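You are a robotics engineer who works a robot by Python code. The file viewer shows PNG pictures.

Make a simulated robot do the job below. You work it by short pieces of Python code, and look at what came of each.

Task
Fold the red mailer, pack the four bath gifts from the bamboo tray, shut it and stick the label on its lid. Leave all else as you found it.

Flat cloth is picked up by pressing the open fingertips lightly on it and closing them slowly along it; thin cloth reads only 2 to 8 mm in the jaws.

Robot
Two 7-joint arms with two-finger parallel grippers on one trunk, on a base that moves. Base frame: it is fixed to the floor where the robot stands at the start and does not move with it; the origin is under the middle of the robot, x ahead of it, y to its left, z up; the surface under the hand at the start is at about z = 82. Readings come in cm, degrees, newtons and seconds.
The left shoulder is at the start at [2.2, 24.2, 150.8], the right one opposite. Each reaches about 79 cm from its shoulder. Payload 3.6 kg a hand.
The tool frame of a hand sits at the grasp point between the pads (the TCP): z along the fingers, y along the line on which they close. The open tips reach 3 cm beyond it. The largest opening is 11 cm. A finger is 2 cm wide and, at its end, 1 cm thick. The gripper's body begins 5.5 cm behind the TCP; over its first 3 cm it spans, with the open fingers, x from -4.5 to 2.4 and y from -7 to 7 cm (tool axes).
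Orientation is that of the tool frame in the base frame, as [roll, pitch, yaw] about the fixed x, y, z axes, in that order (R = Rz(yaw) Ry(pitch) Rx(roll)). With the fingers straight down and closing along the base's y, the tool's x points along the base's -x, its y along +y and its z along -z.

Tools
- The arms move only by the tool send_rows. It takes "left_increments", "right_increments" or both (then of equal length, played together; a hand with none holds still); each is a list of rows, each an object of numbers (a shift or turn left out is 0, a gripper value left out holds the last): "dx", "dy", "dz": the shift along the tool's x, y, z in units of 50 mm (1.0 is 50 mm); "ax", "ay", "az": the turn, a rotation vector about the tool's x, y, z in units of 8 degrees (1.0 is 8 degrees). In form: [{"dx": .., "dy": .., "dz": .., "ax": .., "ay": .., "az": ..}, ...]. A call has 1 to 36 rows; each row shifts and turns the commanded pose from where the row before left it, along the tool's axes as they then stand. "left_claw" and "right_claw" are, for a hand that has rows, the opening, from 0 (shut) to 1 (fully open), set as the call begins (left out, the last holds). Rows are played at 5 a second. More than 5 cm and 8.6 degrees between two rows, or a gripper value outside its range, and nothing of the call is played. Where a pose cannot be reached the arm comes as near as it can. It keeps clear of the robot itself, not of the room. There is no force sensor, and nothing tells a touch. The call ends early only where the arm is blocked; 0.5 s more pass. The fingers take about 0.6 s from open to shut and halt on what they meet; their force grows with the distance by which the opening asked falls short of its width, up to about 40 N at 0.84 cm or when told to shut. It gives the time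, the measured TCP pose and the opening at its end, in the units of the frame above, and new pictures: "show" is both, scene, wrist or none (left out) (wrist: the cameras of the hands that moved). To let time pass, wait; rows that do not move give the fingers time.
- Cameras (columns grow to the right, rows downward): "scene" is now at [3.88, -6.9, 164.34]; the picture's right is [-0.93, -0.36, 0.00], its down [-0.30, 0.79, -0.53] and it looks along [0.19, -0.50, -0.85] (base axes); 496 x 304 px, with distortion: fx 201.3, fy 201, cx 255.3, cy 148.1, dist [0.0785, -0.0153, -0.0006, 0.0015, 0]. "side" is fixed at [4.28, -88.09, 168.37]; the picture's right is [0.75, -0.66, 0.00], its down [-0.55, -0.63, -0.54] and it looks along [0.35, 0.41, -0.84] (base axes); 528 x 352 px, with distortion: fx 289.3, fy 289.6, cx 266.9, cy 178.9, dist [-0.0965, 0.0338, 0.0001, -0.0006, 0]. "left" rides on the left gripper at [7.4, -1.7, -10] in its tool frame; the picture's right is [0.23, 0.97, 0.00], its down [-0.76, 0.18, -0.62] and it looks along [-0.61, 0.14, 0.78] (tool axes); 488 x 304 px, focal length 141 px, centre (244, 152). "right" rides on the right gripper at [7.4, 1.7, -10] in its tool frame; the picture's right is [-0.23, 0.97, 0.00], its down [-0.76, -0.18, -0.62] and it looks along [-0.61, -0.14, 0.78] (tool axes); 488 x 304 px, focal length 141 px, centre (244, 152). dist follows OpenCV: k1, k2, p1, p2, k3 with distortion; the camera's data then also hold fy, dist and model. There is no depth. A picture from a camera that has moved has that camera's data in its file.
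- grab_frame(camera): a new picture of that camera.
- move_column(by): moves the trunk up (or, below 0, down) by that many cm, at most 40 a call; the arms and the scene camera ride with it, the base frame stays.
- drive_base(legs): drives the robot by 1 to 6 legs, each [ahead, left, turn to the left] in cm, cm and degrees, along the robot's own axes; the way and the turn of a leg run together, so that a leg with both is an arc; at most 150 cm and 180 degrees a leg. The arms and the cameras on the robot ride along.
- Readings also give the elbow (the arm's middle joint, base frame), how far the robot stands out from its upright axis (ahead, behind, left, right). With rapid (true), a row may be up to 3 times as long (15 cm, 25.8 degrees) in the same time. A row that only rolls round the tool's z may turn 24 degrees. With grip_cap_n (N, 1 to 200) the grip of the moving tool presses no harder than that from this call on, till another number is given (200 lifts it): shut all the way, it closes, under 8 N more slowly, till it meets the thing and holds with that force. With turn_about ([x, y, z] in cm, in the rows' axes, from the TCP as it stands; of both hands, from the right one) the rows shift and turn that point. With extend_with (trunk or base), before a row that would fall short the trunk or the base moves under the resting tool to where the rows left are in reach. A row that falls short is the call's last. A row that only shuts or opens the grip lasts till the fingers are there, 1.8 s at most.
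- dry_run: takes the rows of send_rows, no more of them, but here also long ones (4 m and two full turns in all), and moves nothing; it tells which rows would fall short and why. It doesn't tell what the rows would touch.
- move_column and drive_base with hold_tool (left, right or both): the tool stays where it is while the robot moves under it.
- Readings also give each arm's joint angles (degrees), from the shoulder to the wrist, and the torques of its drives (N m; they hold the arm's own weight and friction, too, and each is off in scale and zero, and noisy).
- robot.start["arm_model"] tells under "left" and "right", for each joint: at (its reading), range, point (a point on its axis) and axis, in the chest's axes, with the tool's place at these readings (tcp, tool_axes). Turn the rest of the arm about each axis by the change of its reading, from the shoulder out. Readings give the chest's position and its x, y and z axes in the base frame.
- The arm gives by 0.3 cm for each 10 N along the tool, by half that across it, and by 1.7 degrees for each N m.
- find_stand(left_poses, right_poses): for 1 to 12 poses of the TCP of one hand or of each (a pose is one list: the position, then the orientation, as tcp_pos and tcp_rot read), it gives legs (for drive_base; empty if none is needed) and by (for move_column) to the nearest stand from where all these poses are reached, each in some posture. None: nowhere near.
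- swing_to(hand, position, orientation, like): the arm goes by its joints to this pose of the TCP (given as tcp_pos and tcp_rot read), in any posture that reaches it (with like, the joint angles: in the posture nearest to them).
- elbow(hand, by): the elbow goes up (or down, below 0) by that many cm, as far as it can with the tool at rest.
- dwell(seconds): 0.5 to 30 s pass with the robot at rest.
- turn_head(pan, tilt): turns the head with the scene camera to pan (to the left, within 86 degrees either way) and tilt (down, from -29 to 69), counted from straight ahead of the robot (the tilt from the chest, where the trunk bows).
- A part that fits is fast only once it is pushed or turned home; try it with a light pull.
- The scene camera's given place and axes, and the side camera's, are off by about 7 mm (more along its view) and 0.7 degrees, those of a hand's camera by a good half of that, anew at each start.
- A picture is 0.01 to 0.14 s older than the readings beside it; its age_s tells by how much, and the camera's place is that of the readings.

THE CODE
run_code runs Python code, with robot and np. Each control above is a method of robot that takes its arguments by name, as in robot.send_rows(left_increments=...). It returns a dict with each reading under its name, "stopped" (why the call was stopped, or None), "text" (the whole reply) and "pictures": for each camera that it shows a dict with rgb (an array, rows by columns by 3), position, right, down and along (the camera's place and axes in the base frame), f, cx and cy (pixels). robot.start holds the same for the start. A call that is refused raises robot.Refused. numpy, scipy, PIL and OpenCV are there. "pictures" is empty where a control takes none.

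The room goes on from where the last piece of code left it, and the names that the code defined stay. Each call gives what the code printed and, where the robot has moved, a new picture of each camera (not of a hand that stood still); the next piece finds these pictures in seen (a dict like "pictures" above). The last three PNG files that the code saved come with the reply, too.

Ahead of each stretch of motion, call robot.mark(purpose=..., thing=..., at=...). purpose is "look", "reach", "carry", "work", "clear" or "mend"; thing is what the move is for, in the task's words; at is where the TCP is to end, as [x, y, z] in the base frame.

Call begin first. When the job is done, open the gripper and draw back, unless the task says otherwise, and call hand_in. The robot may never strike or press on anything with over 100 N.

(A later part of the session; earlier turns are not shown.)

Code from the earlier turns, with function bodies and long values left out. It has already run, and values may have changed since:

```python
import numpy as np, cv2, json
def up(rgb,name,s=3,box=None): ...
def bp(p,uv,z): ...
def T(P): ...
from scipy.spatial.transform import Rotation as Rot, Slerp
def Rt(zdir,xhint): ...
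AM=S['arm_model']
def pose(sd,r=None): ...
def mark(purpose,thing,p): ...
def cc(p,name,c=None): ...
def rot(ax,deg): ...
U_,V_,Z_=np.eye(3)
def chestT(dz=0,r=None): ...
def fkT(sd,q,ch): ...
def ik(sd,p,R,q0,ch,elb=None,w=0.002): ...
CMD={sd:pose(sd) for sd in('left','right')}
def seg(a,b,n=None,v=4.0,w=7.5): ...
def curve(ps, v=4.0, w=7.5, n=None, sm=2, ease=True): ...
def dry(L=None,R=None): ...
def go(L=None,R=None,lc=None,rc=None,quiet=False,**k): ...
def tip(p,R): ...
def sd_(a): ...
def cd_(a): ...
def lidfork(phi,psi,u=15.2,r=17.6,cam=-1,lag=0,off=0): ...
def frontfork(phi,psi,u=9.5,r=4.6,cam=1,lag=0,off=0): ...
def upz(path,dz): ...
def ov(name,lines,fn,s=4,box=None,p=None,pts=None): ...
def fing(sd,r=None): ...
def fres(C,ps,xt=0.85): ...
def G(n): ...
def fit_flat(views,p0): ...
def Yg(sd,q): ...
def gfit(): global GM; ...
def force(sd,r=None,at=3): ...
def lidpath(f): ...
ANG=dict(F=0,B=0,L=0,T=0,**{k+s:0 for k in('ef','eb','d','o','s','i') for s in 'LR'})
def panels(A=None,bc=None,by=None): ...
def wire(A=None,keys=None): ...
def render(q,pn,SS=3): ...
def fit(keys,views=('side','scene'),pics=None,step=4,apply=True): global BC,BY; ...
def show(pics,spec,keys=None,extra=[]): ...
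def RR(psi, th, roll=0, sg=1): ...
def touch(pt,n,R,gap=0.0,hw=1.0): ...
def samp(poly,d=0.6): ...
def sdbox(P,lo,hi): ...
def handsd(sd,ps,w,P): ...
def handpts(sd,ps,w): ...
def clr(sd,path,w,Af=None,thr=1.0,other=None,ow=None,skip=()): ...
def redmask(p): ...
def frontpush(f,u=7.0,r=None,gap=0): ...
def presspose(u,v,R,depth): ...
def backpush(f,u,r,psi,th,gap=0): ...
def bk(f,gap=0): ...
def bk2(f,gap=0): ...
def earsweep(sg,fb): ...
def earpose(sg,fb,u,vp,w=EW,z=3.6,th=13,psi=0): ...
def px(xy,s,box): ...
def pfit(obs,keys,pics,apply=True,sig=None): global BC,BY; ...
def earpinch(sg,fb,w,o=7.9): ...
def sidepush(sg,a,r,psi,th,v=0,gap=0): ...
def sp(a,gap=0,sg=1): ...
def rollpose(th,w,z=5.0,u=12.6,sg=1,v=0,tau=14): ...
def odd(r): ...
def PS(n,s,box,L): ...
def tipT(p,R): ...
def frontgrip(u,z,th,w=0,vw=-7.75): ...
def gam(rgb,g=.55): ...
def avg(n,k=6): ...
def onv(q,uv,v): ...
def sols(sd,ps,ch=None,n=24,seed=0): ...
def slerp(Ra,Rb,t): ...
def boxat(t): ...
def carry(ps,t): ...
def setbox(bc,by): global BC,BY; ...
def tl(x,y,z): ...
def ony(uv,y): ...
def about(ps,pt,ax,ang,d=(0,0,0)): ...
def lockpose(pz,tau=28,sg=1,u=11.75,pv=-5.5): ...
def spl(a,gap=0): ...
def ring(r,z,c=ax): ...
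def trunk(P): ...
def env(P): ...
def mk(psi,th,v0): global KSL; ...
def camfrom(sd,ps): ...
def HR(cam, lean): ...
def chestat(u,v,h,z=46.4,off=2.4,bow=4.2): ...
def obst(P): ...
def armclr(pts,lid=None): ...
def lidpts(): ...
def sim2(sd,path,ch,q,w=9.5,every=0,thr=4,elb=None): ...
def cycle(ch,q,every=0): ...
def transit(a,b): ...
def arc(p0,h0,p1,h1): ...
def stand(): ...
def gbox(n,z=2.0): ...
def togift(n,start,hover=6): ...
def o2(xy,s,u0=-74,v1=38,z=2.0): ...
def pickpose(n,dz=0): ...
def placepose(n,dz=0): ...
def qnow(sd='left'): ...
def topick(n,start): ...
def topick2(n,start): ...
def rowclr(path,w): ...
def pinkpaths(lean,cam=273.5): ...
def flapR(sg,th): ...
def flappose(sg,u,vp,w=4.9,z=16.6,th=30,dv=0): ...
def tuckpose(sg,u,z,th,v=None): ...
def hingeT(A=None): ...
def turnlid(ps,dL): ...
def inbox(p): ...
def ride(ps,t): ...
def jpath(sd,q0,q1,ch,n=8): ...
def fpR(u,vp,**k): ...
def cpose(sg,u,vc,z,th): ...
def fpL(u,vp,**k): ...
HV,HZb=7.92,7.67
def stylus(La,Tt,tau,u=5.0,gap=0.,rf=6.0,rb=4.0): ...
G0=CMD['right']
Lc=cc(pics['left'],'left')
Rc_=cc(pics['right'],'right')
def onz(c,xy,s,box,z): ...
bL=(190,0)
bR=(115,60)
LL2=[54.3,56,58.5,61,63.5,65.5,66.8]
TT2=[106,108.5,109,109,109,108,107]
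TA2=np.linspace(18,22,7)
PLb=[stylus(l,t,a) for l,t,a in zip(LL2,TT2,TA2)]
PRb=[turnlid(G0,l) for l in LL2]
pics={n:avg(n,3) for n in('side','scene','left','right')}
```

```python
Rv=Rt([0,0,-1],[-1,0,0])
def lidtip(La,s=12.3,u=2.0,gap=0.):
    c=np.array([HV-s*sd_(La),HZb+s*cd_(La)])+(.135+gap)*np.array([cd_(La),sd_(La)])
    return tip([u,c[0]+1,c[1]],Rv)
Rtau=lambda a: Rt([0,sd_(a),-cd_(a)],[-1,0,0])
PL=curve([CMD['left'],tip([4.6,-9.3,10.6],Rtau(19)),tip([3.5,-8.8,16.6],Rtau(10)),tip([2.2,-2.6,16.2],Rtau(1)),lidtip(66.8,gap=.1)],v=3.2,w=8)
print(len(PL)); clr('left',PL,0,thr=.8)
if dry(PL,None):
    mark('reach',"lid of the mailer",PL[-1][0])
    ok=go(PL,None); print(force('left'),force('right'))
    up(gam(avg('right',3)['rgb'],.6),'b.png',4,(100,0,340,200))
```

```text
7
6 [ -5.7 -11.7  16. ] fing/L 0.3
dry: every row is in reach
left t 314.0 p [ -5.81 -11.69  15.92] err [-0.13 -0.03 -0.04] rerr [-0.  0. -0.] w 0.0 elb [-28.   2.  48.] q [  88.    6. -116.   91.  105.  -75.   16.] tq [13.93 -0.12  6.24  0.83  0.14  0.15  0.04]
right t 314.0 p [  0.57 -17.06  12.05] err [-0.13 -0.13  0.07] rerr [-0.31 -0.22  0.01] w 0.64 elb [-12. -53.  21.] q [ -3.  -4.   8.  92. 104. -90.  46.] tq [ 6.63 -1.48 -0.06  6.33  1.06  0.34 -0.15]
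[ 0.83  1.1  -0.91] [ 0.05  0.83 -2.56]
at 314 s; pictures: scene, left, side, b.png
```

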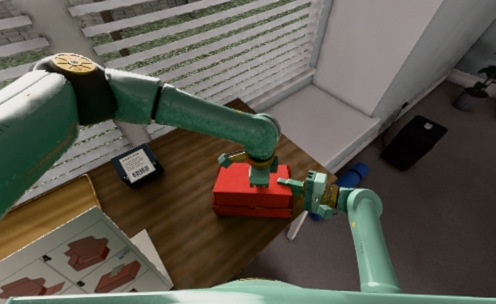

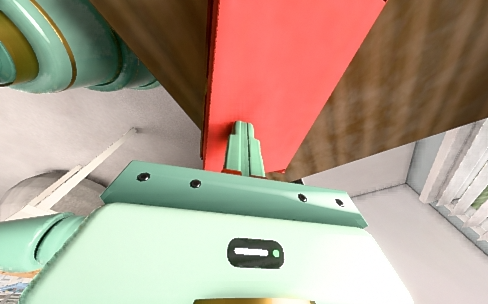

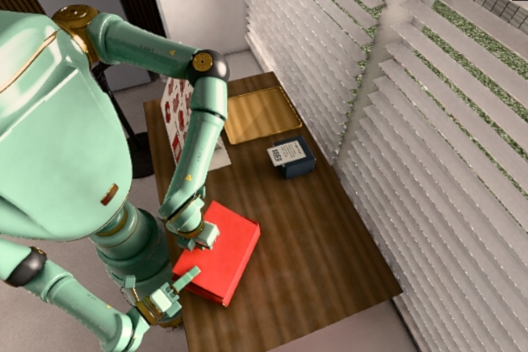

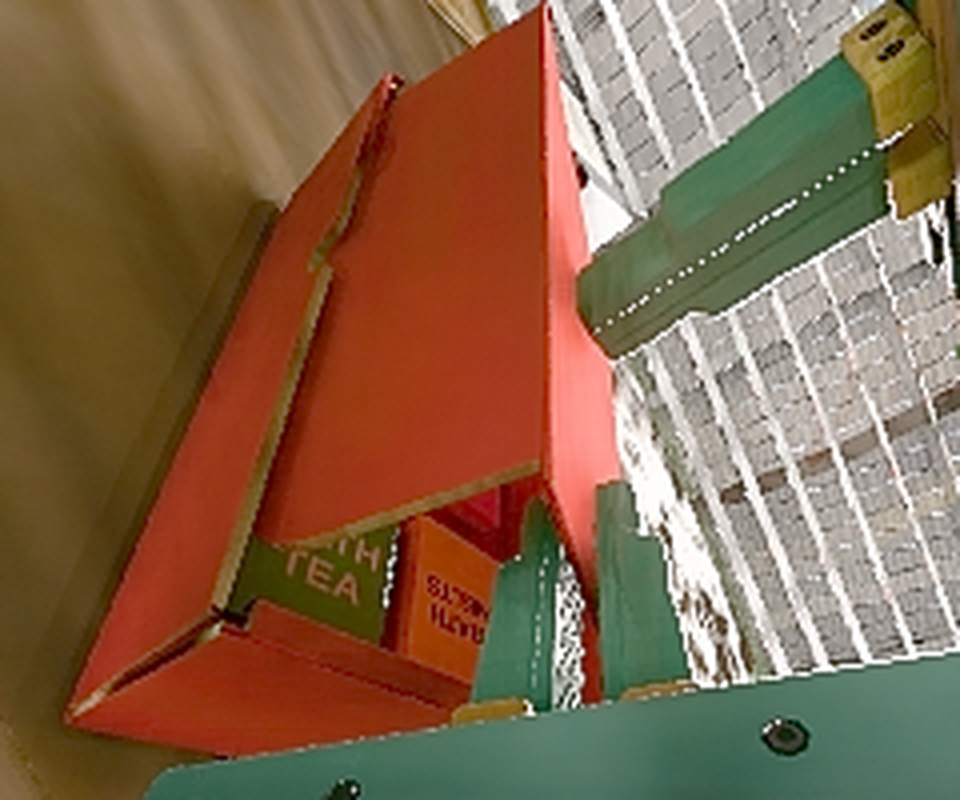

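```python
g=CMD['right']; out=lambda d:(g[0]-d*g[1][:,2]+np.array([0,0,.06*d]),g[1])
PR=[g,out(1.5),out(3.5),out(6),out(8.5),out(10)]
mark('clear',"right dust flap of the mailer's lid",PR[-1][0])
ok=go(None,PR,rc=3.4/11); print(force('left'),force('right'))
up(gam(avg('right',3)['rgb'],.6),'a.png',4,(120,0,340,200))
```

```text
left t 315.9 p [ -5.94 -11.73  16.06] err [-0.27 -0.07  0.1 ] rerr [ 0.14  0.01 -0.  ] w 0.0 elb [-28.   2.  48.] q [  88.    6. -116.   91.  105.  -75.   17.] tq [12.54 -1.09  6.14  0.45  0.18  0.12  0.03]
right t 315.9 p [  5.22 -25.89  14.6 ] err [-0.14 -0.3   0.2 ] rerr [-0.31 -0.22 -0.09] w 3.42 elb [ -9. -60.  21.] q [-10.   8.  14. 100. 119. -96.  52.] tq [ 4.89  2.92  1.57  5.52  1.06  0.33 -0.02]
[-0.16  1.63  1.73] [-0.14  1.55 -1.93]
at 316 s; pictures: scene, right, side, a.png
```

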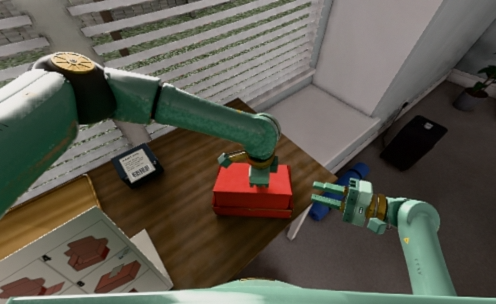

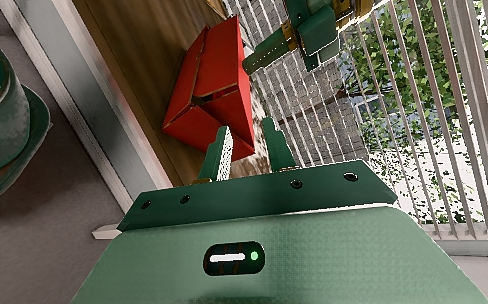

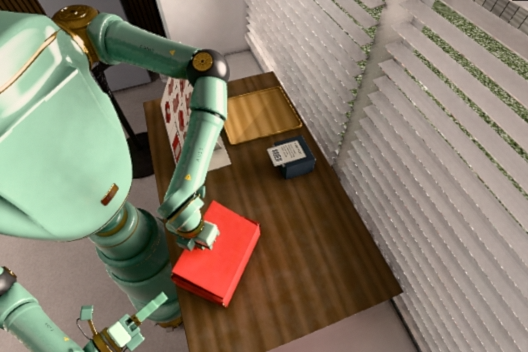

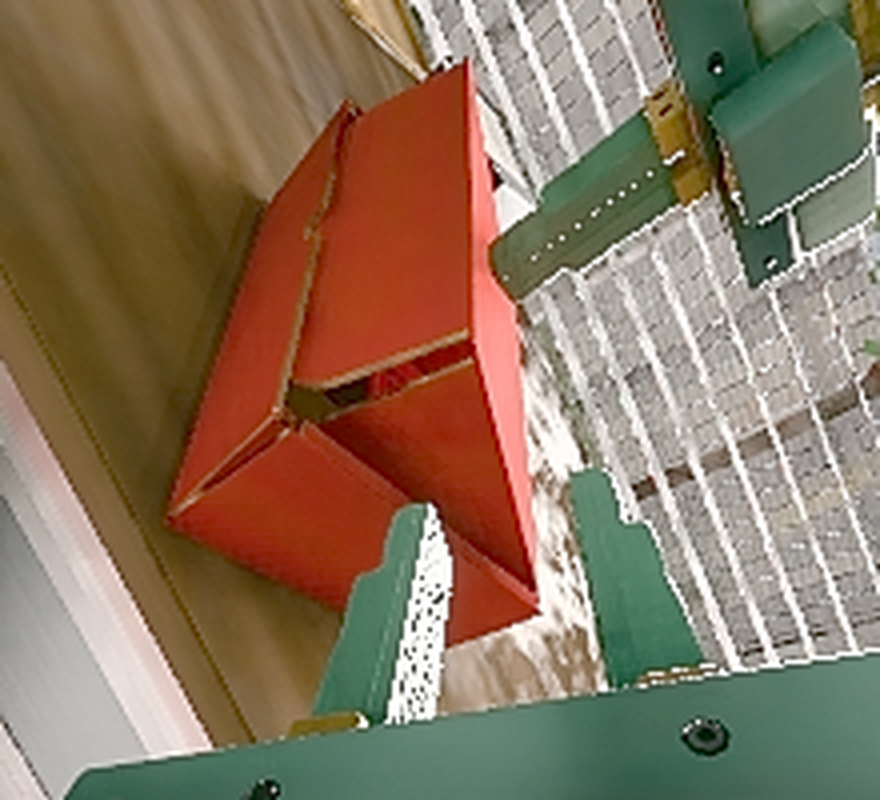

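```python
PL=[lidtip(a) for a in (69,73,77,81,85,88,90,91)]
mark('work',"lid of the mailer",PL[-1][0])
ok=go(PL,None); print(force('left'),inbox(pose('left')[0]+3*pose('left')[1][:,2]))
pics={n:avg(n,3) for n in('side','scene','left','right')}
up(gam(pics['right']['rgb'],.6),'a.png',5,(130,0,320,190))
up(gam(pics['left']['rgb'],.6),'b.png',3,(100,0,460,220))
up(gam(pics['scene']['rgb'],.6),'c.png',8,(195,140,315,235))
```

```text
left t 317.8 p [ -6.43 -12.43  11.09] err [-0.03  0.04  0.27] rerr [ 0.07 -0.07 -0.  ] w 0.0 elb [-28.   1.  45.] q [  82.    4. -118.   87.   99.  -72.   16.] tq [11.14 -1.25  4.81 -0.01 -0.22  0.15 -0.04]
right t 317.8 p [  5.22 -25.88  14.58] err [-0.14 -0.29  0.18] rerr [-0.19 -0.28 -0.13] w 3.42 elb [ -9. -60.  21.] q [ -9.   8.  14. 100. 119. -96.  51.] tq [4.73 2.35 1.56 5.46 0.99 0.41 0.01]
[-2.14  0.64  7.56] [ 1.95 -3.37  7.86]
at 318 s; pictures: scene, left, side, a.png, b.png, c.png
```

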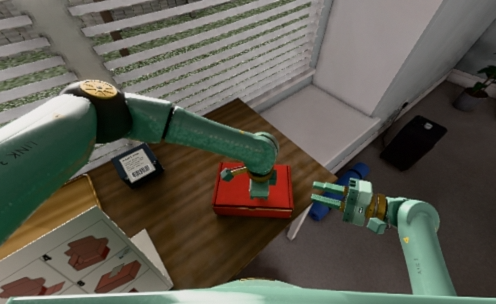

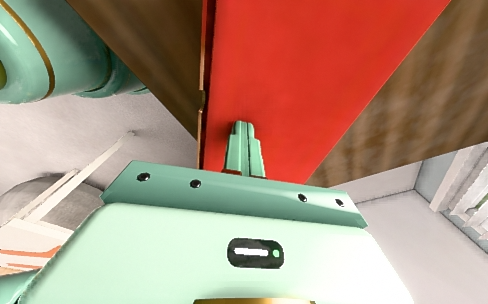

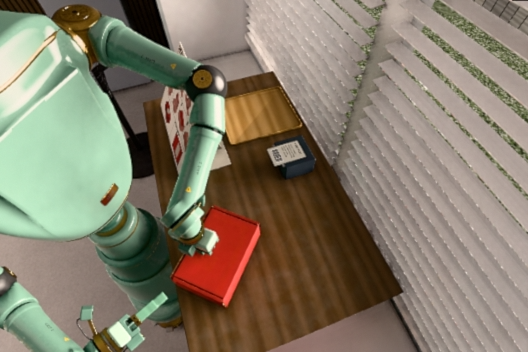

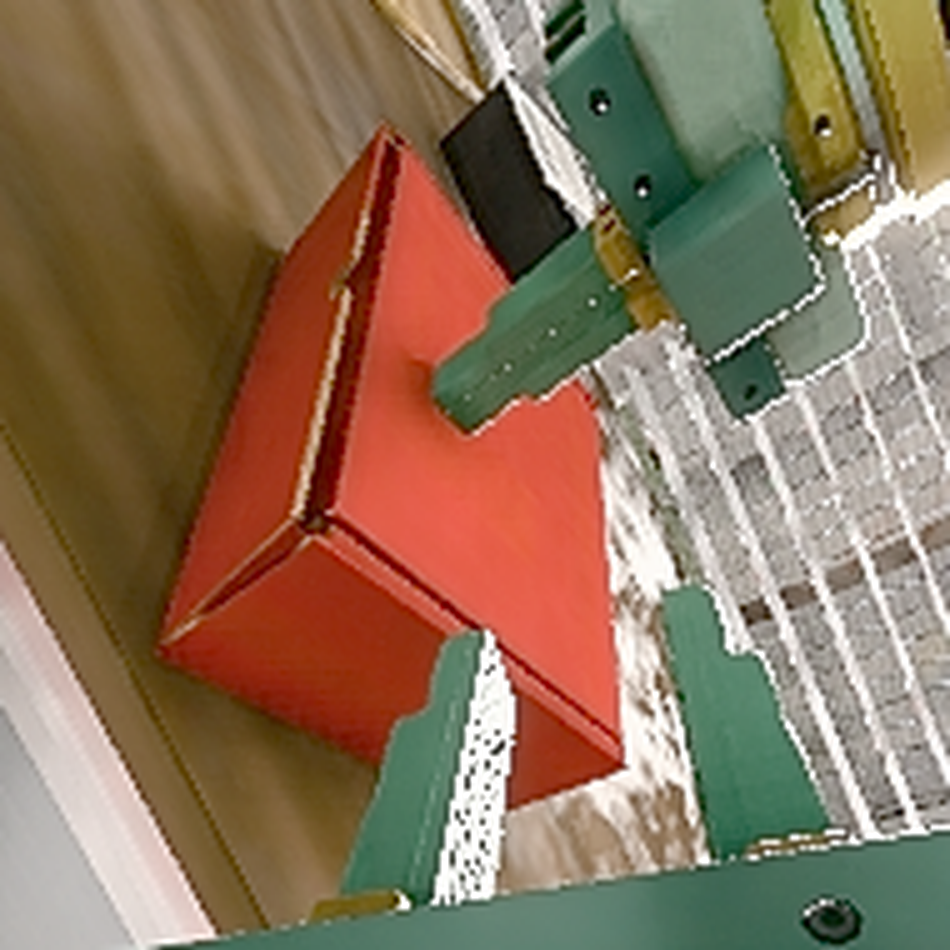

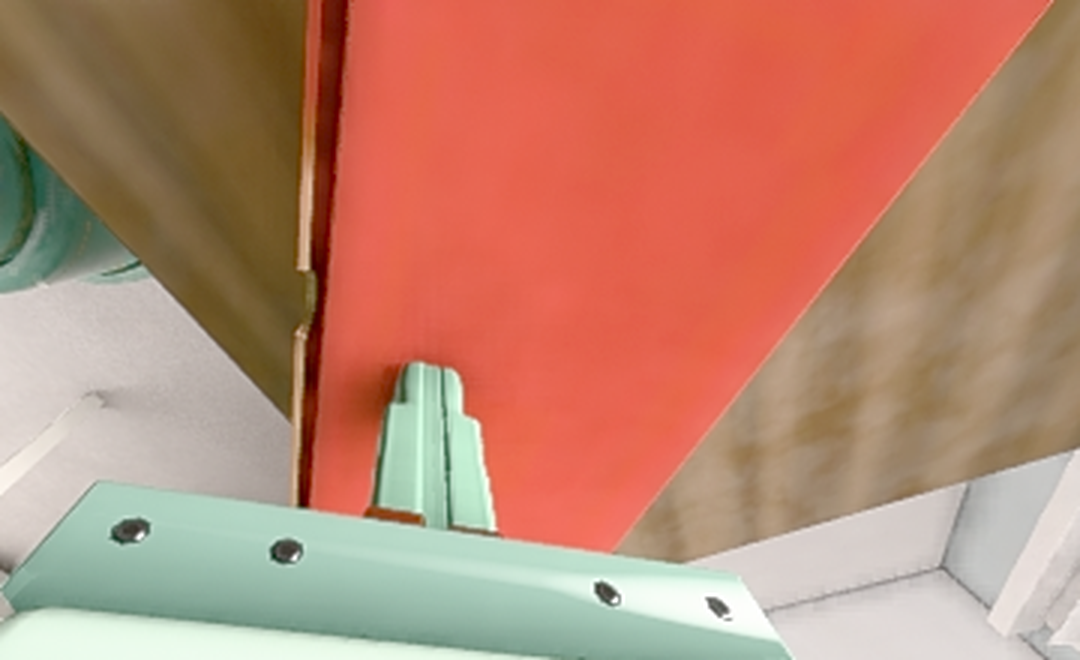

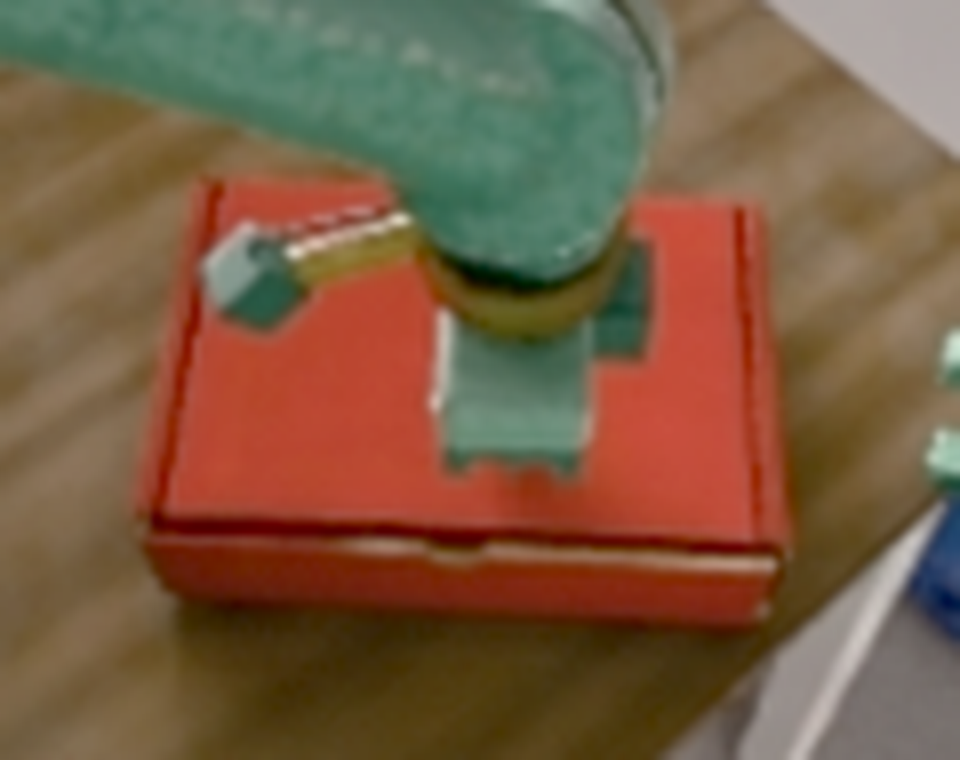

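```python
p=CMD['left']; mark('work',"lid of the mailer",p[0]-[0,0,.4])
ok=go([(p[0]-[0,0,.4],p[1])],None,quiet=True); print(force('left'),inbox(pose('left')[0]+3*pose('left')[1][:,2]))
ANG.update(L=90+2,T=88,dL=90,dR=92)
pics={n:avg(n,3) for n in('side','scene','left','right')}
up(gam(pics['right']['rgb'],.6),'a.png',7,(150,10,280,170))
def labR(yaw,th,side):  # pointing +v, turned left by yaw, pitched down by th; camera to side (+1 right)
    d=rot(Z_,yaw)@np.array([0,cd_(th),-sd_(th)]); return Rt(d,side*(rot(Z_,yaw)@U_))
for side in(-1,1):
    print('side',side); R=labR(4,8,side); st=CMD['left']
    a=tipT([-30.85,19.3,7.35],R); h=tipT([-30.4,14.5,8.1],R)
    if side<0: mid=[(st[0]+[-2,1,9],st[1]),(np.array([-20,4,21.]),slerp(st[1],R,.5)),(h[0]+[2,1,9],slerp(st[1],R,.9))]
    else:
        Rm=HR(10,0); mid=[(st[0]+[-2,1,9],slerp(st[1],Rm,.1)),(np.array([-19,4,21.]),Rm),(h[0]+[1,0,9],slerp(Rm,R,.85))]
    P=curve([st]+mid+[h],v=4.5,w=8)+seg(h,a,2)
    q=sim2('left',P,chestT(),qnow(),3,every=4)
    if len(P)<=36: dry(P,None)
```

```text
[-4.43  1.05 18.66] [ 1.96 -3.37  7.81]
side -1
  0 [ -7. -12.  13.] q [  84.    5. -118.   89.  100.  -73.   16.] e 0.0 elb [-28.   1.  46.] wr [ -7. -12.  32.]
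  4 [-14.  -4.  20.] q [ 100.   18. -126.  116.   86.  -83.   47.] e 0.0 elb [-34.   5.  54.] wr [-16. -10.  38.]
  8 [-22.   6.  20.] q [  99.   23. -141.  122.   69. -107.   84.] e 0.0 elb [-37.   7.  53.] wr [-24.  -9.  33.]
  12 [-29.  12.  15.] q [  80.   24. -147.  105.   70. -139.  121.] e 0.0 elb [-39.   6.  43.] wr [-28.  -6.  19.]
  16 [-31.  16.   8.] q [  67.   22. -147.   80.   58. -126.  117.] e 0.0 elb [-39.   3.  37.] wr [-29.  -2.  10.]
  worst {'card': (-1.9, 16), 'disp': (12.7, 16), 'blind': (26.4, 11), 'table': (4.6, 16), 'box': (3.9, 14), 'hcard': (1.1, 11), 'hdisp': (-3.2, 16), 'hblind': (19.3, 16), 'hbox': (1.6, 0), '-e': (-0.0, 16), 'j4': (21.5, 7)}
dry: every row is in reach
side 1
  0 [ -7. -12.  13.] q [  84.    6. -118.   89.  100.  -73.   13.] e 0.0 elb [-28.   1.  46.] wr [ -7. -12.  32.]
  4 [-10.  -9.  19.] q [  91.   17. -113.  102.  105.  -79.  -17.] e 0.0 elb [-33.   5.  50.] wr [-10.  -9.  38.]
  8 [-13.  -4.  20.] q [  90.   26. -111.  105.  105.  -83.  -53.] e 0.0 elb [-38.   7.  50.] wr [-13.  -4.  39.]
  12 [-17.   0.  20.] q [  89.   34. -109.  107.  104.  -87.  -89.] e 0.0 elb [-42.   8.  49.] wr [-16.  -1.  39.]
  16 [-21.   5.  20.] q [  90.   40. -113.  113.   91.  -94. -108.] e 0.0 elb [-45.   8.  50.] wr [-20.  -0.  38.]
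  20 [-26.   9.  18.] q [  87.   38. -127.  118.   71. -117.  -86.] e 0.0 elb [-45.   8.  47.] wr [-25.  -5.  31.]
  24 [-30.  12.  11.] q [  66.   29. -135.   95.   63. -145.  -58.] e 0.0 elb [-42.   4.  37.] wr [-29.  -7.  14.]
  27 [-31.  16.   8.] q [  65.   24. -142.   80.   54. -127.  -65.] e 0.0 elb [-40.   4.  36.] wr [-29.  -2.  10.]
  worst {'card': (-3.2, 25), 'disp': (12.7, 27), 'blind': (24.7, 17), 'table': (4.6, 27), 'box': (3.9, 25), 'hcard': (3.1, 25), 'hdisp': (-3.2, 27), 'hblind': (19.3, 27), 'hbox': (1.7, 0), '-e': (-0.0, 27), 'j4': (25.3, 19)}
dry: every row is in reach
at 318 s; pictures: scene, side, a.png
```

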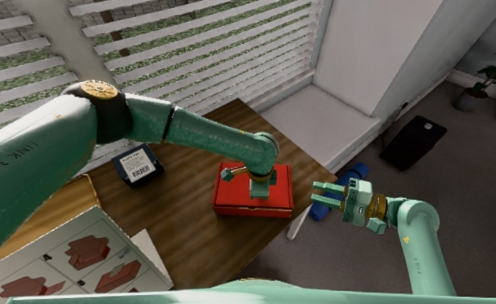

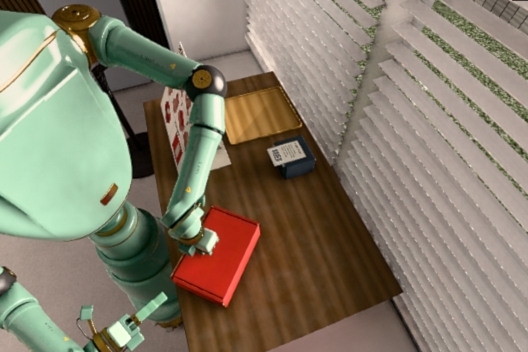

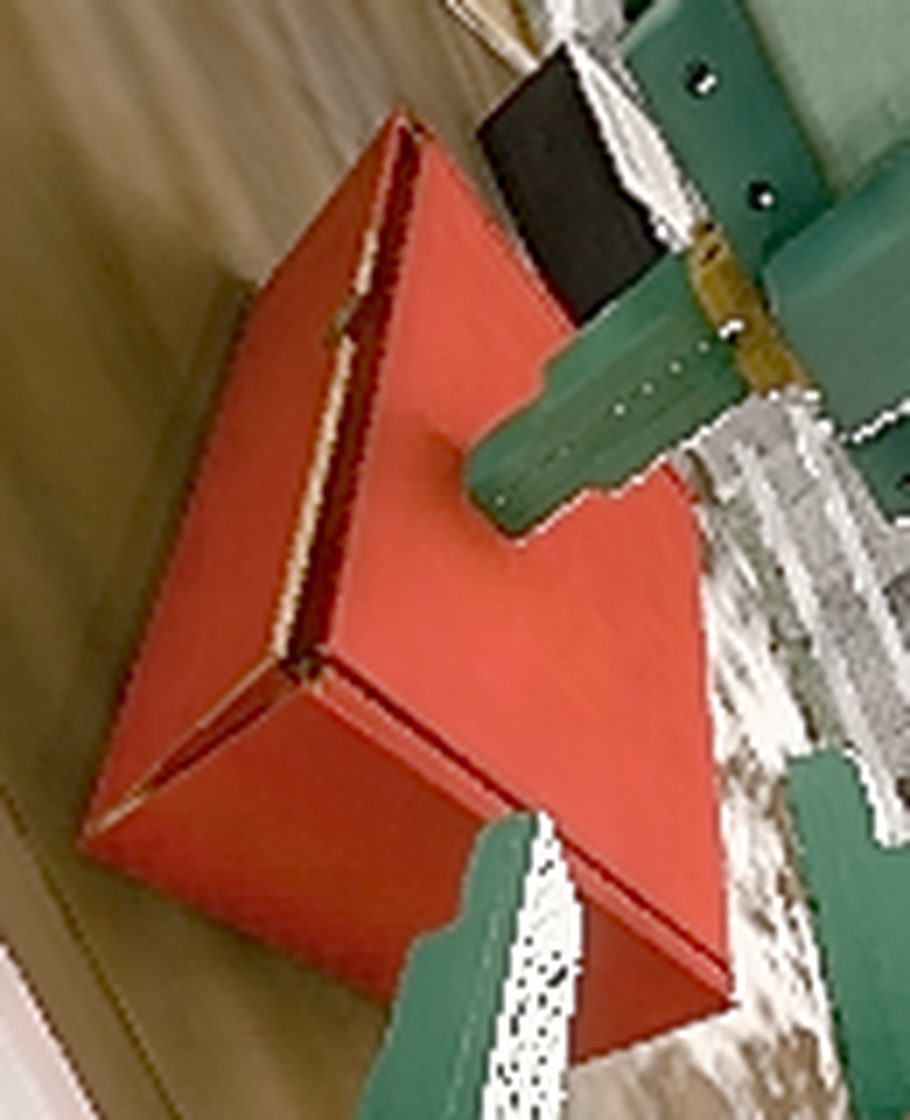

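```python
pts=fkT('left',qnow(),chestT())[2]; print(np.round(pts,1)); print(np.linalg.norm(pts[3]-pts[1]),np.linalg.norm(pts[5]-pts[3]))
```

```text
[[-42.5 -27.1  51.9]
 [-47.8 -22.7  51.9]
 [-42.4 -15.2  50.1]
 [-28.    0.5  44.5]
 [-20.1  -2.   39.6]
 [ -6.6 -12.6  30. ]
 [ -6.6 -12.6  24.5]]
31.33489681707446 28.94787272482441
at 318 s; pictures: none, as the robot has not moved
```

```python
def best(sd,ps,ch,seeds,elbs):
    out=[]
    for q0 in seeds:
        for el in elbs:
            q,e,pts=ik(sd,ps[0],ps[1],np.array(q0,float),ch,el)
            a,b,_=fkT(sd,q,ch)
            if e>.15 or Rot.from_matrix(b@ps[1].T).magnitude()>.02: continue
            lo,hi=np.array(AM[sd]['range']).T; o=armclr(pts,LIDP)
            out.append((min(o['card'],o['box']+2,o['table']+2,6)+min(np.minimum(q-lo,hi-q).min(),25)/8,np.round(q),np.round(pts[3]),round(o['card'],1),round(o['box'],1)))
    return max(out,key=lambda x:x[0]) if out else None
LIDP=lidpts()
pk=lambda side: tipT([-30.85,19.3,7.35],labR(4,8,side))
plc_=lambda side: tip([2,-3.3,9.7],labR(4,12,side))
for (u,v,h,z) in [(-10,-45,0,44),(-10,-45,-15,44),(-14,-43,-5,44),(-5,-48,0,40),(-16,-46,-10,44),(-10,-45,0,52)]:
    ch=chestat(u,v,h,z=z,off=2.4,bow=4.2); print((u,v,h,z))
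    for side in(-1,):
        for nm,ps in(('pick',pk(side)),('place',plc_(side))):
            b=best('left',ps,ch,[[30,10,0,70,60,-40,0],[30,10,0,70,-60,40,0],[20,30,-30,90,90,-50,60]],[20,28])
            print('  ',nm,b, 'wrist-trunk',round(float(np.linalg.norm((ps[0]-19*ps[1][:,2])[:2]-[u,v])),1))
```

```text
(-10, -45, 0, 44)
   pick (np.float64(2.855963979049565), array([ 32.,  24., -53.,  76., -42., -48.,  22.]), array([-45., -25.,  19.]), np.float64(-0.3), np.float64(4.8)) wrist-trunk 46.8
   place (np.float64(8.872852461814707), array([ 26.,  32., -91., 121., -38., -62.,  10.]), array([-48., -30.,  18.]), np.float64(16.3), np.float64(12.2)) wrist-trunk 18.4
(-10, -45, -15, 44)
   pick (np.float64(1.7930938371067224), array([ 14.,  37., -37.,  90., -39., -56.,  24.]), array([-47., -23.,  19.]), np.float64(-1.3), np.float64(4.8)) wrist-trunk 46.8
   place (np.float64(8.217851168760072), array([-31.,  12., -32., 126., -42., -18., -48.]), array([-41., -48.,  17.]), np.float64(21.0), np.float64(12.2)) wrist-trunk 18.4
(-14, -43, -5, 44)
   pick (np.float64(1.0389704580417902), array([ 29.,  28., -56.,  84., -36., -61.,  25.]), array([-49., -22.,  19.]), np.float64(-2.1), np.float64(4.8)) wrist-trunk 43.4
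   place (np.float64(9.041563544712364), array([-27.,   4., -40., 120., -23., -17., -74.]), array([-39., -51.,  16.]), np.float64(21.0), np.float64(12.2)) wrist-trunk 14.8
(-5, -48, 0, 40)
   pick (np.float64(3.1754285585013697), array([ 41.,  33., -60.,  77., -31., -47.,  23.]), array([-44., -26.,  19.]), np.float64(0.1), np.float64(4.8)) wrist-trunk 51.7
   place (np.float64(7.730130967759468), array([ 35.,  43., -91., 130., -31., -61.,  10.]), array([-48., -31.,  18.]), np.float64(17.3), np.float64(12.2)) wrist-trunk 23.7
(-16, -46, -10, 44)
   pick (np.float64(1.0364201337141274), array([ 29.,  28., -52.,  81., -35., -61.,  25.]), array([-49., -22.,  19.]), np.float64(-2.1), np.float64(4.8)) wrist-trunk 45.6
   place (9.125, array([  42.,   24., -107.,  118.,  -23.,  -91.,   30.]), array([-46., -19.,  20.]), np.float64(7.2), np.float64(12.2)) wrist-trunk 17.0
(-10, -45, 0, 52)
   pick (np.float64(6.00337082594421), array([  23.,    3.,  -18.,   52., -110.,  -24.,   45.]), array([-35., -28.,  23.]), np.float64(2.9), np.float64(4.8)) wrist-trunk 46.8
   place (9.125, array([-19.,   9., -37., 104., -21.,  -2., -75.]), array([-37., -51.,  22.]), np.float64(21.0), np.float64(12.2)) wrist-trunk 18.4
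at 318 s; pictures: none, as the robot has not moved
```

```python
pics={n:avg(n,3) for n in('side','scene','left','right')}
circ=lambda c,r,z:np.array([[c[0]+r*cd_(a),c[1]+r*sd_(a),z] for a in range(0,361,6)])
c0=stand()[0]
L_=[circ(c0,30.5,-80),circ([0,-49],30.5,-82),np.array([[16,-18,-3],[16,-18,-82],[20,-18,-82],[20,-18,-3]])]
ov('left',L_,'a.png',2.5,None,pics['left']); ov('right',L_,'b.png',2.5,None,pics['right']); ov('scene',L_,'c.png',2.5,None,pics['scene'])
```

```text
at 318 s; pictures: a.png, b.png, c.png
```

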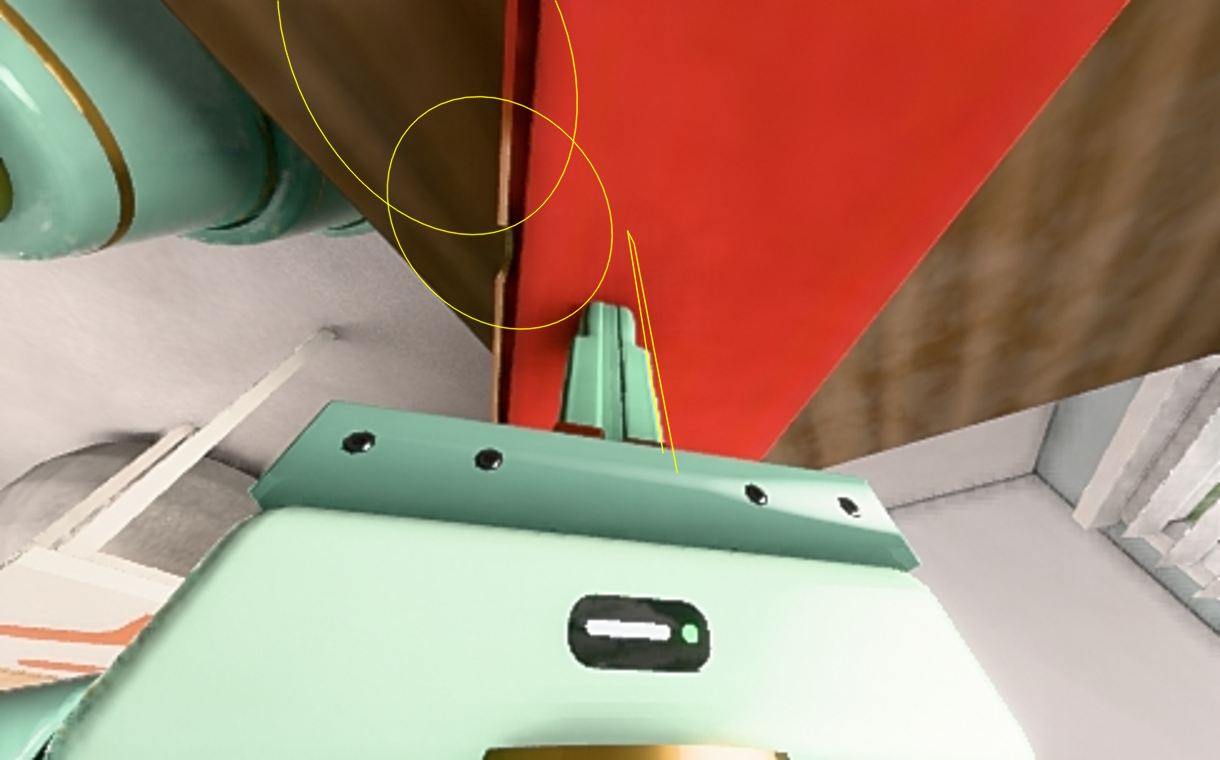

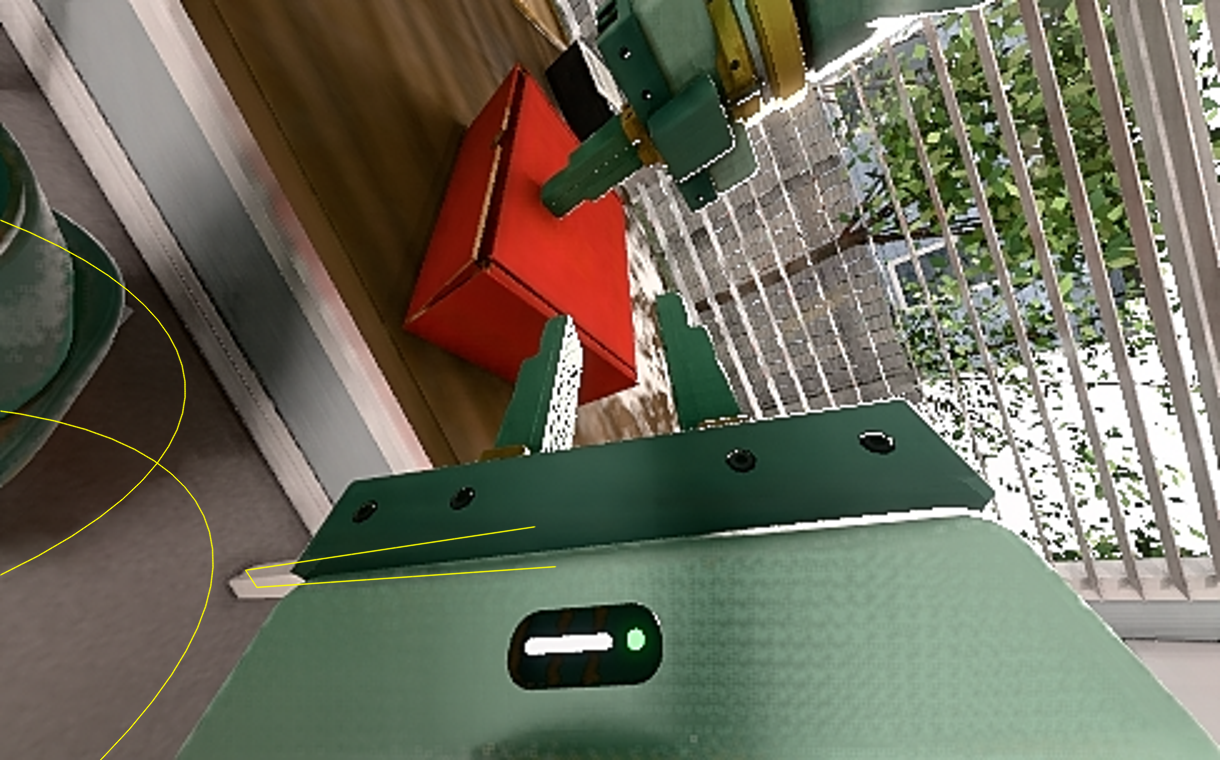

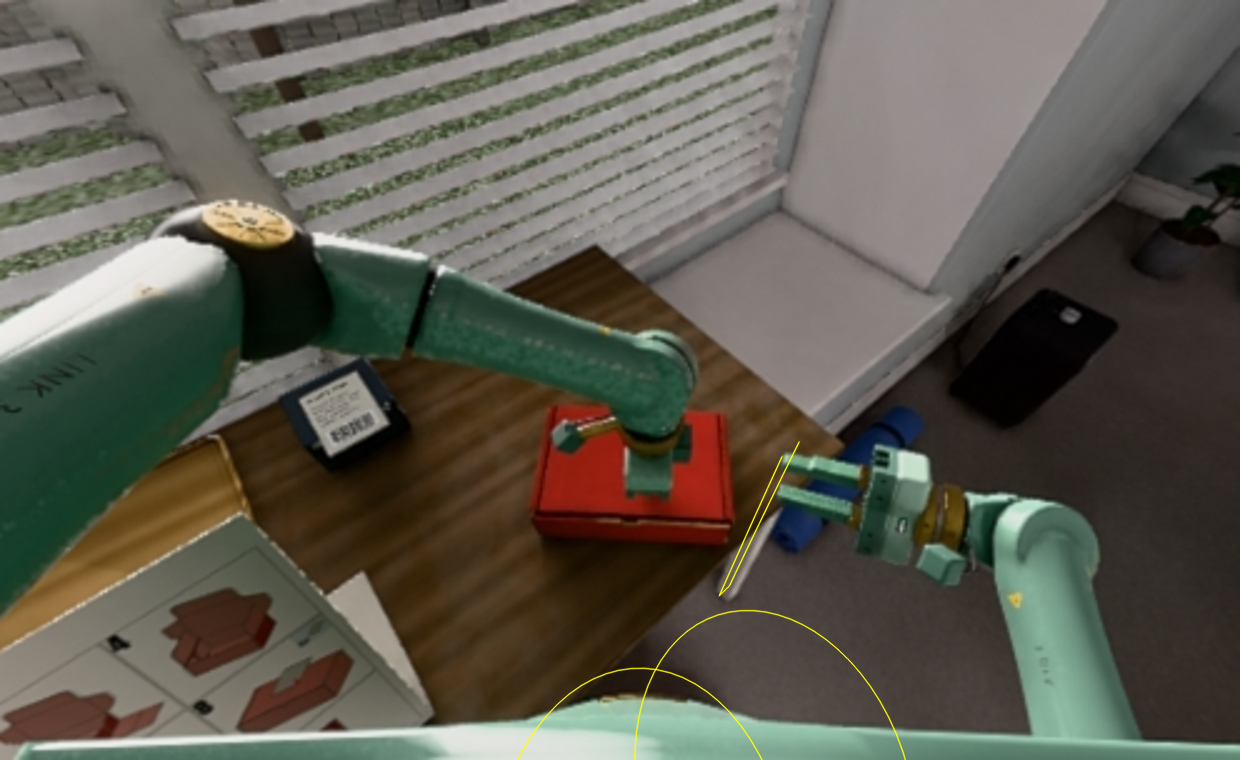

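```python
S2=(np.array([-2,-49.5]),-16.); CH2=chestat(*S2[0],S2[1],z=51.9,off=1.5,bow=2.7)
p0,h0=stand(); leg,fa=arc(p0,h0,*S2); print(leg,[np.round(fa(t)[0],1) for t in(.25,.5,.75)])
st=CMD['left']
for ps,nm in((pk(-1),'pick'),(plc_(-1),'place')):
    for el in (16,20,24,28):
        for q0 in ([25,10,-20,55,-90,-25,40],[25,10,-20,55,90,25,-140]):
            q,e,pts=ik('left',ps[0],ps[1],np.array(q0,float),CH2,el); o=armclr(pts,LIDP)
            print(nm,el,np.round(q),round(e,2),np.round(pts[3]),'card %.1f box %.1f'%(o['card'],o['box']))
for t in np.linspace(0,1,6):
    b=ride(CMD['right'],t); print(np.round(b[0]),round(float(min(v.min() for v in handsd('right',b,3.4,LIDP).values())),1),round(float(obst(handpts('right',b,3.4))['table'].min()),1))
```

```text
[5.9248827598368665, -30.19752873056197, 23.9] [array([-24.3, -44. ]), array([-17.1, -46.6]), array([ -9.6, -48.4])]
pick 16 [  15.   14.    6.   56. -136.  -15.   69.] 0.01 [-30. -29.  23.] card 4.0 box 4.7
pick 16 [  15.   14.    6.   56.   36.   15. -119.] 0.01 [-30. -29.  23.] card 4.0 box 4.7
pick 20 [  14.   17.    1.   56. -123.  -18.   62.] 0.0 [-31. -28.  23.] card 3.8 box 4.7
pick 20 [  14.   17.    1.   56.   48.   18. -127.] 0.0 [-31. -28.  23.] card 3.8 box 4.7
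pick 24 [ 15.  24. -12.  56. -98. -25.  54.] 0.0 [-33. -28.  24.] card 3.3 box 4.8
pick 24 [  15.   24.  -13.   56.   70.   26. -140.] 0.0 [-33. -27.  24.] card 3.2 box 4.8
pick 28 [ 21.  35. -40.  56. -69. -41.  57.] 0.0 [-37. -25.  27.] card 2.3 box 4.8
pick 28 [  22.   35.  -42.   56.   91.   42. -145.] 0.0 [-37. -24.  27.] card 2.2 box 4.8
place 16 [ -29.   21.  -20.  111. -124.   -7.   44.] 0.01 [-38. -49.  25.] card 21.0 box 12.2
place 16 [ -29.   21.  -20.  111.   52.    7. -139.] 0.01 [-38. -49.  25.] card 21.0 box 12.2
place 20 [ -28.   22.  -21.  111. -118.   -8.   39.] 0.01 [-38. -49.  25.] card 21.0 box 12.2
place 20 [ -29.   21.  -21.  111.   58.    8. -144.] 0.01 [-38. -49.  25.] card 21.0 box 12.2
place 24 [ -27.   24.  -24.  111. -106.  -11.   31.] 0.0 [-39. -48.  25.] card 21.0 box 12.2
place 24 [ -28.   24.  -24.  111.   67.   11. -153.] 0.0 [-39. -48.  25.] card 21.0 box 12.2
place 28 [-12.  41. -49. 111. -77. -37.  30.] 0.0 [-44. -39.  27.] card 21.0 box 12.2
place 28 [ -12.   42.  -49.  111.   84.   38. -170.] 0.0 [-44. -39.  27.] card 21.0 box 12.2
[  5. -26.  14.] 5.8 11.0
[  9. -25.  14.] 8.3 11.0
[ 14. -25.  14.] 10.8 10.9
[ 18. -24.  14.] 13.1 10.2
[ 22. -23.  14.] 15.2 10.0
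[ 25. -21.  14.] 17.2 11.1
at 318 s; pictures: none, as the robot has not moved
```

```python
Rk=labR(5,8,-1); st=CMD['left']
M=(np.array([-20.,3,21]),slerp(st[1],Rk,.5))
PL=curve([st,(st[0]+[-1,.5,9],st[1]),M],v=4.5,w=8)
q=sim2('left',PL,chestT(),qnow(),3,every=3)
for t in np.linspace(0,1,5):
    p,h=fa(t); q,e,pts=ik('left',M[0],M[1],q,chestat(*p,h,z=51.9,off=1.5,bow=2.7)); print(np.round(q),np.round(pts[3]),round(e,2),{k:round(float(v),1) for k,v in armclr(pts).items()})
a=tipT([-30.85,19.3,7.35],Rk); h_=tipT([-30.2,14.8,8.0],Rk)
P=curve([M,(h_[0]+[2.5,-.5,8],slerp(M[1],Rk,.8)),h_],v=4.5,w=8)+seg(h_,a,2)
q=sim2('left',P,CH2,q,3,every=2)
if dry(PL,None):
    mark('reach','label',M[0])
    ok=go([st]+PL if False else PL,None,lc=0.0)
    pics={n:avg(n,3) for n in('side','scene','left','right')}
    up(gam(pics['right']['rgb'],.6),'a.png',7,(150,10,280,170))
    up(gam(pics['scene']['rgb'],.6),'c.png',8,(195,140,315,235))
```

```text
0 [ -7. -12.  12.] q [  83.    5. -118.   88.  101.  -73.   16.] e 0.0 elb [-28.   1.  46.] wr [ -7. -12.  31.]
  3 [-11.  -7.  20.] q [  97.   14. -122.  109.   94.  -79.   37.] e 0.0 elb [-32.   4.  53.] wr [-12. -11.  38.]
  6 [-17.  -0.  21.] q [ 102.   19. -132.  121.   79.  -91.   64.] e 0.0 elb [-35.   6.  55.] wr [-19. -10.  37.]
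  8 [-20.   3.  21.] q [ 103.   21. -138.  124.   74.  -99.   76.] e 0.0 elb [-36.   6.  55.] wr [-22. -10.  35.]
  worst {'card': (14.7, 8), 'disp': (30.6, 8), 'blind': (27.0, 8), 'table': (25.6, 0), 'box': (17.8, 0), 'hcard': (7.4, 8), 'hdisp': (14.9, 8), 'hblind': (32.0, 8), 'hbox': (1.5, 0), '-e': (-0.0, 8), 'j4': (20.3, 8)}
[ 103.   21. -138.  124.   74. -100.   77.] [-36.   6.  55.] 0.0 {'card': 14.7, 'disp': 30.6, 'blind': 26.8, 'table': 29.4}
[ 105.   29. -142.  127.   63.  -93.   68.] [-38.   3.  55.] 0.0 {'card': 14.7, 'disp': 30.6, 'blind': 30.0, 'table': 29.4}
[ 108.   36. -147.  127.   51.  -84.   57.] [-40.  -1.  56.] 0.0 {'card': 14.7, 'disp': 30.6, 'blind': 34.5, 'table': 29.4}
[ 108.   47. -147.  126.   41.  -74.   42.] [-42.  -7.  55.] 0.0 {'card': 14.7, 'disp': 30.6, 'blind': 40.5, 'table': 29.4}
[ 109.   54. -147.  122.   34.  -61.   26.] [-42. -14.  55.] 0.0 {'card': 14.7, 'disp': 30.6, 'blind': 42.7, 'table': 29.4}
  0 [-21.   4.  21.] q [ 106.   56. -146.  120.   30.  -63.   30.] e 0.0 elb [-43. -14.  54.] wr [-22. -10.  34.]
  2 [-24.   7.  19.] q [  95.   57. -141.  113.   12.  -69.   46.] e 0.0 elb [-44. -15.  50.] wr [-25.  -9.  29.]
  4 [-26.  10.  16.] q [  82.   55. -136.  101.    1.  -78.   65.] e 0.0 elb [-42. -15.  46.] wr [-26.  -8.  23.]
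  6 [-29.  12.  10.] q [  65.   46. -130.   78.   -5.  -86.   86.] e 0.0 elb [-39. -15.  39.] wr [-28.  -7.  14.]
  8 [-30.  14.   8.] q [  61.   40. -130.   64.   -7.  -81.   91.] e 0.0 elb [-36. -15.  37.] wr [-29.  -5.  11.]
  9 [-31.  16.   8.] q [  60.   37. -131.   56.   -8.  -75.   92.] e 0.0 elb [-35. -14.  36.] wr [-29.  -2.  10.]
  worst {'card': (2.9, 9), 'disp': (12.6, 9), 'blind': (35.6, 9), 'table': (4.6, 9), 'box': (3.3, 7), 'hcard': (1.5, 4), 'hdisp': (-3.2, 9), 'hblind': (19.3, 9), 'hbox': (3.3, 7), '-e': (-0.0, 9), 'j4': (23.5, 0)}
dry: every row is in reach
left t 320.6 p [-20.16   3.19  20.94] err [-0.16  0.19 -0.06] rerr [-0.22 -0.36  0.07] w 0.0 elb [-40.   8.  50.] q [  94.   30. -127.  125.   74. -111.   73.] tq [12.17 -0.61  5.17  1.65 -0.18 -0.54  0.01]
right t 320.6 p [  5.26 -25.84  14.55] err [-0.1  -0.26  0.15] rerr [-0.23 -0.19 -0.03] w 3.42 elb [ -9. -60.  21.] q [-10.   8.  14. 100. 119. -96.  52.] tq [4.35 2.93 1.3  5.83 0.99 0.52 0.08]
at 321 s; pictures: scene, left, side, a.png, c.png
```

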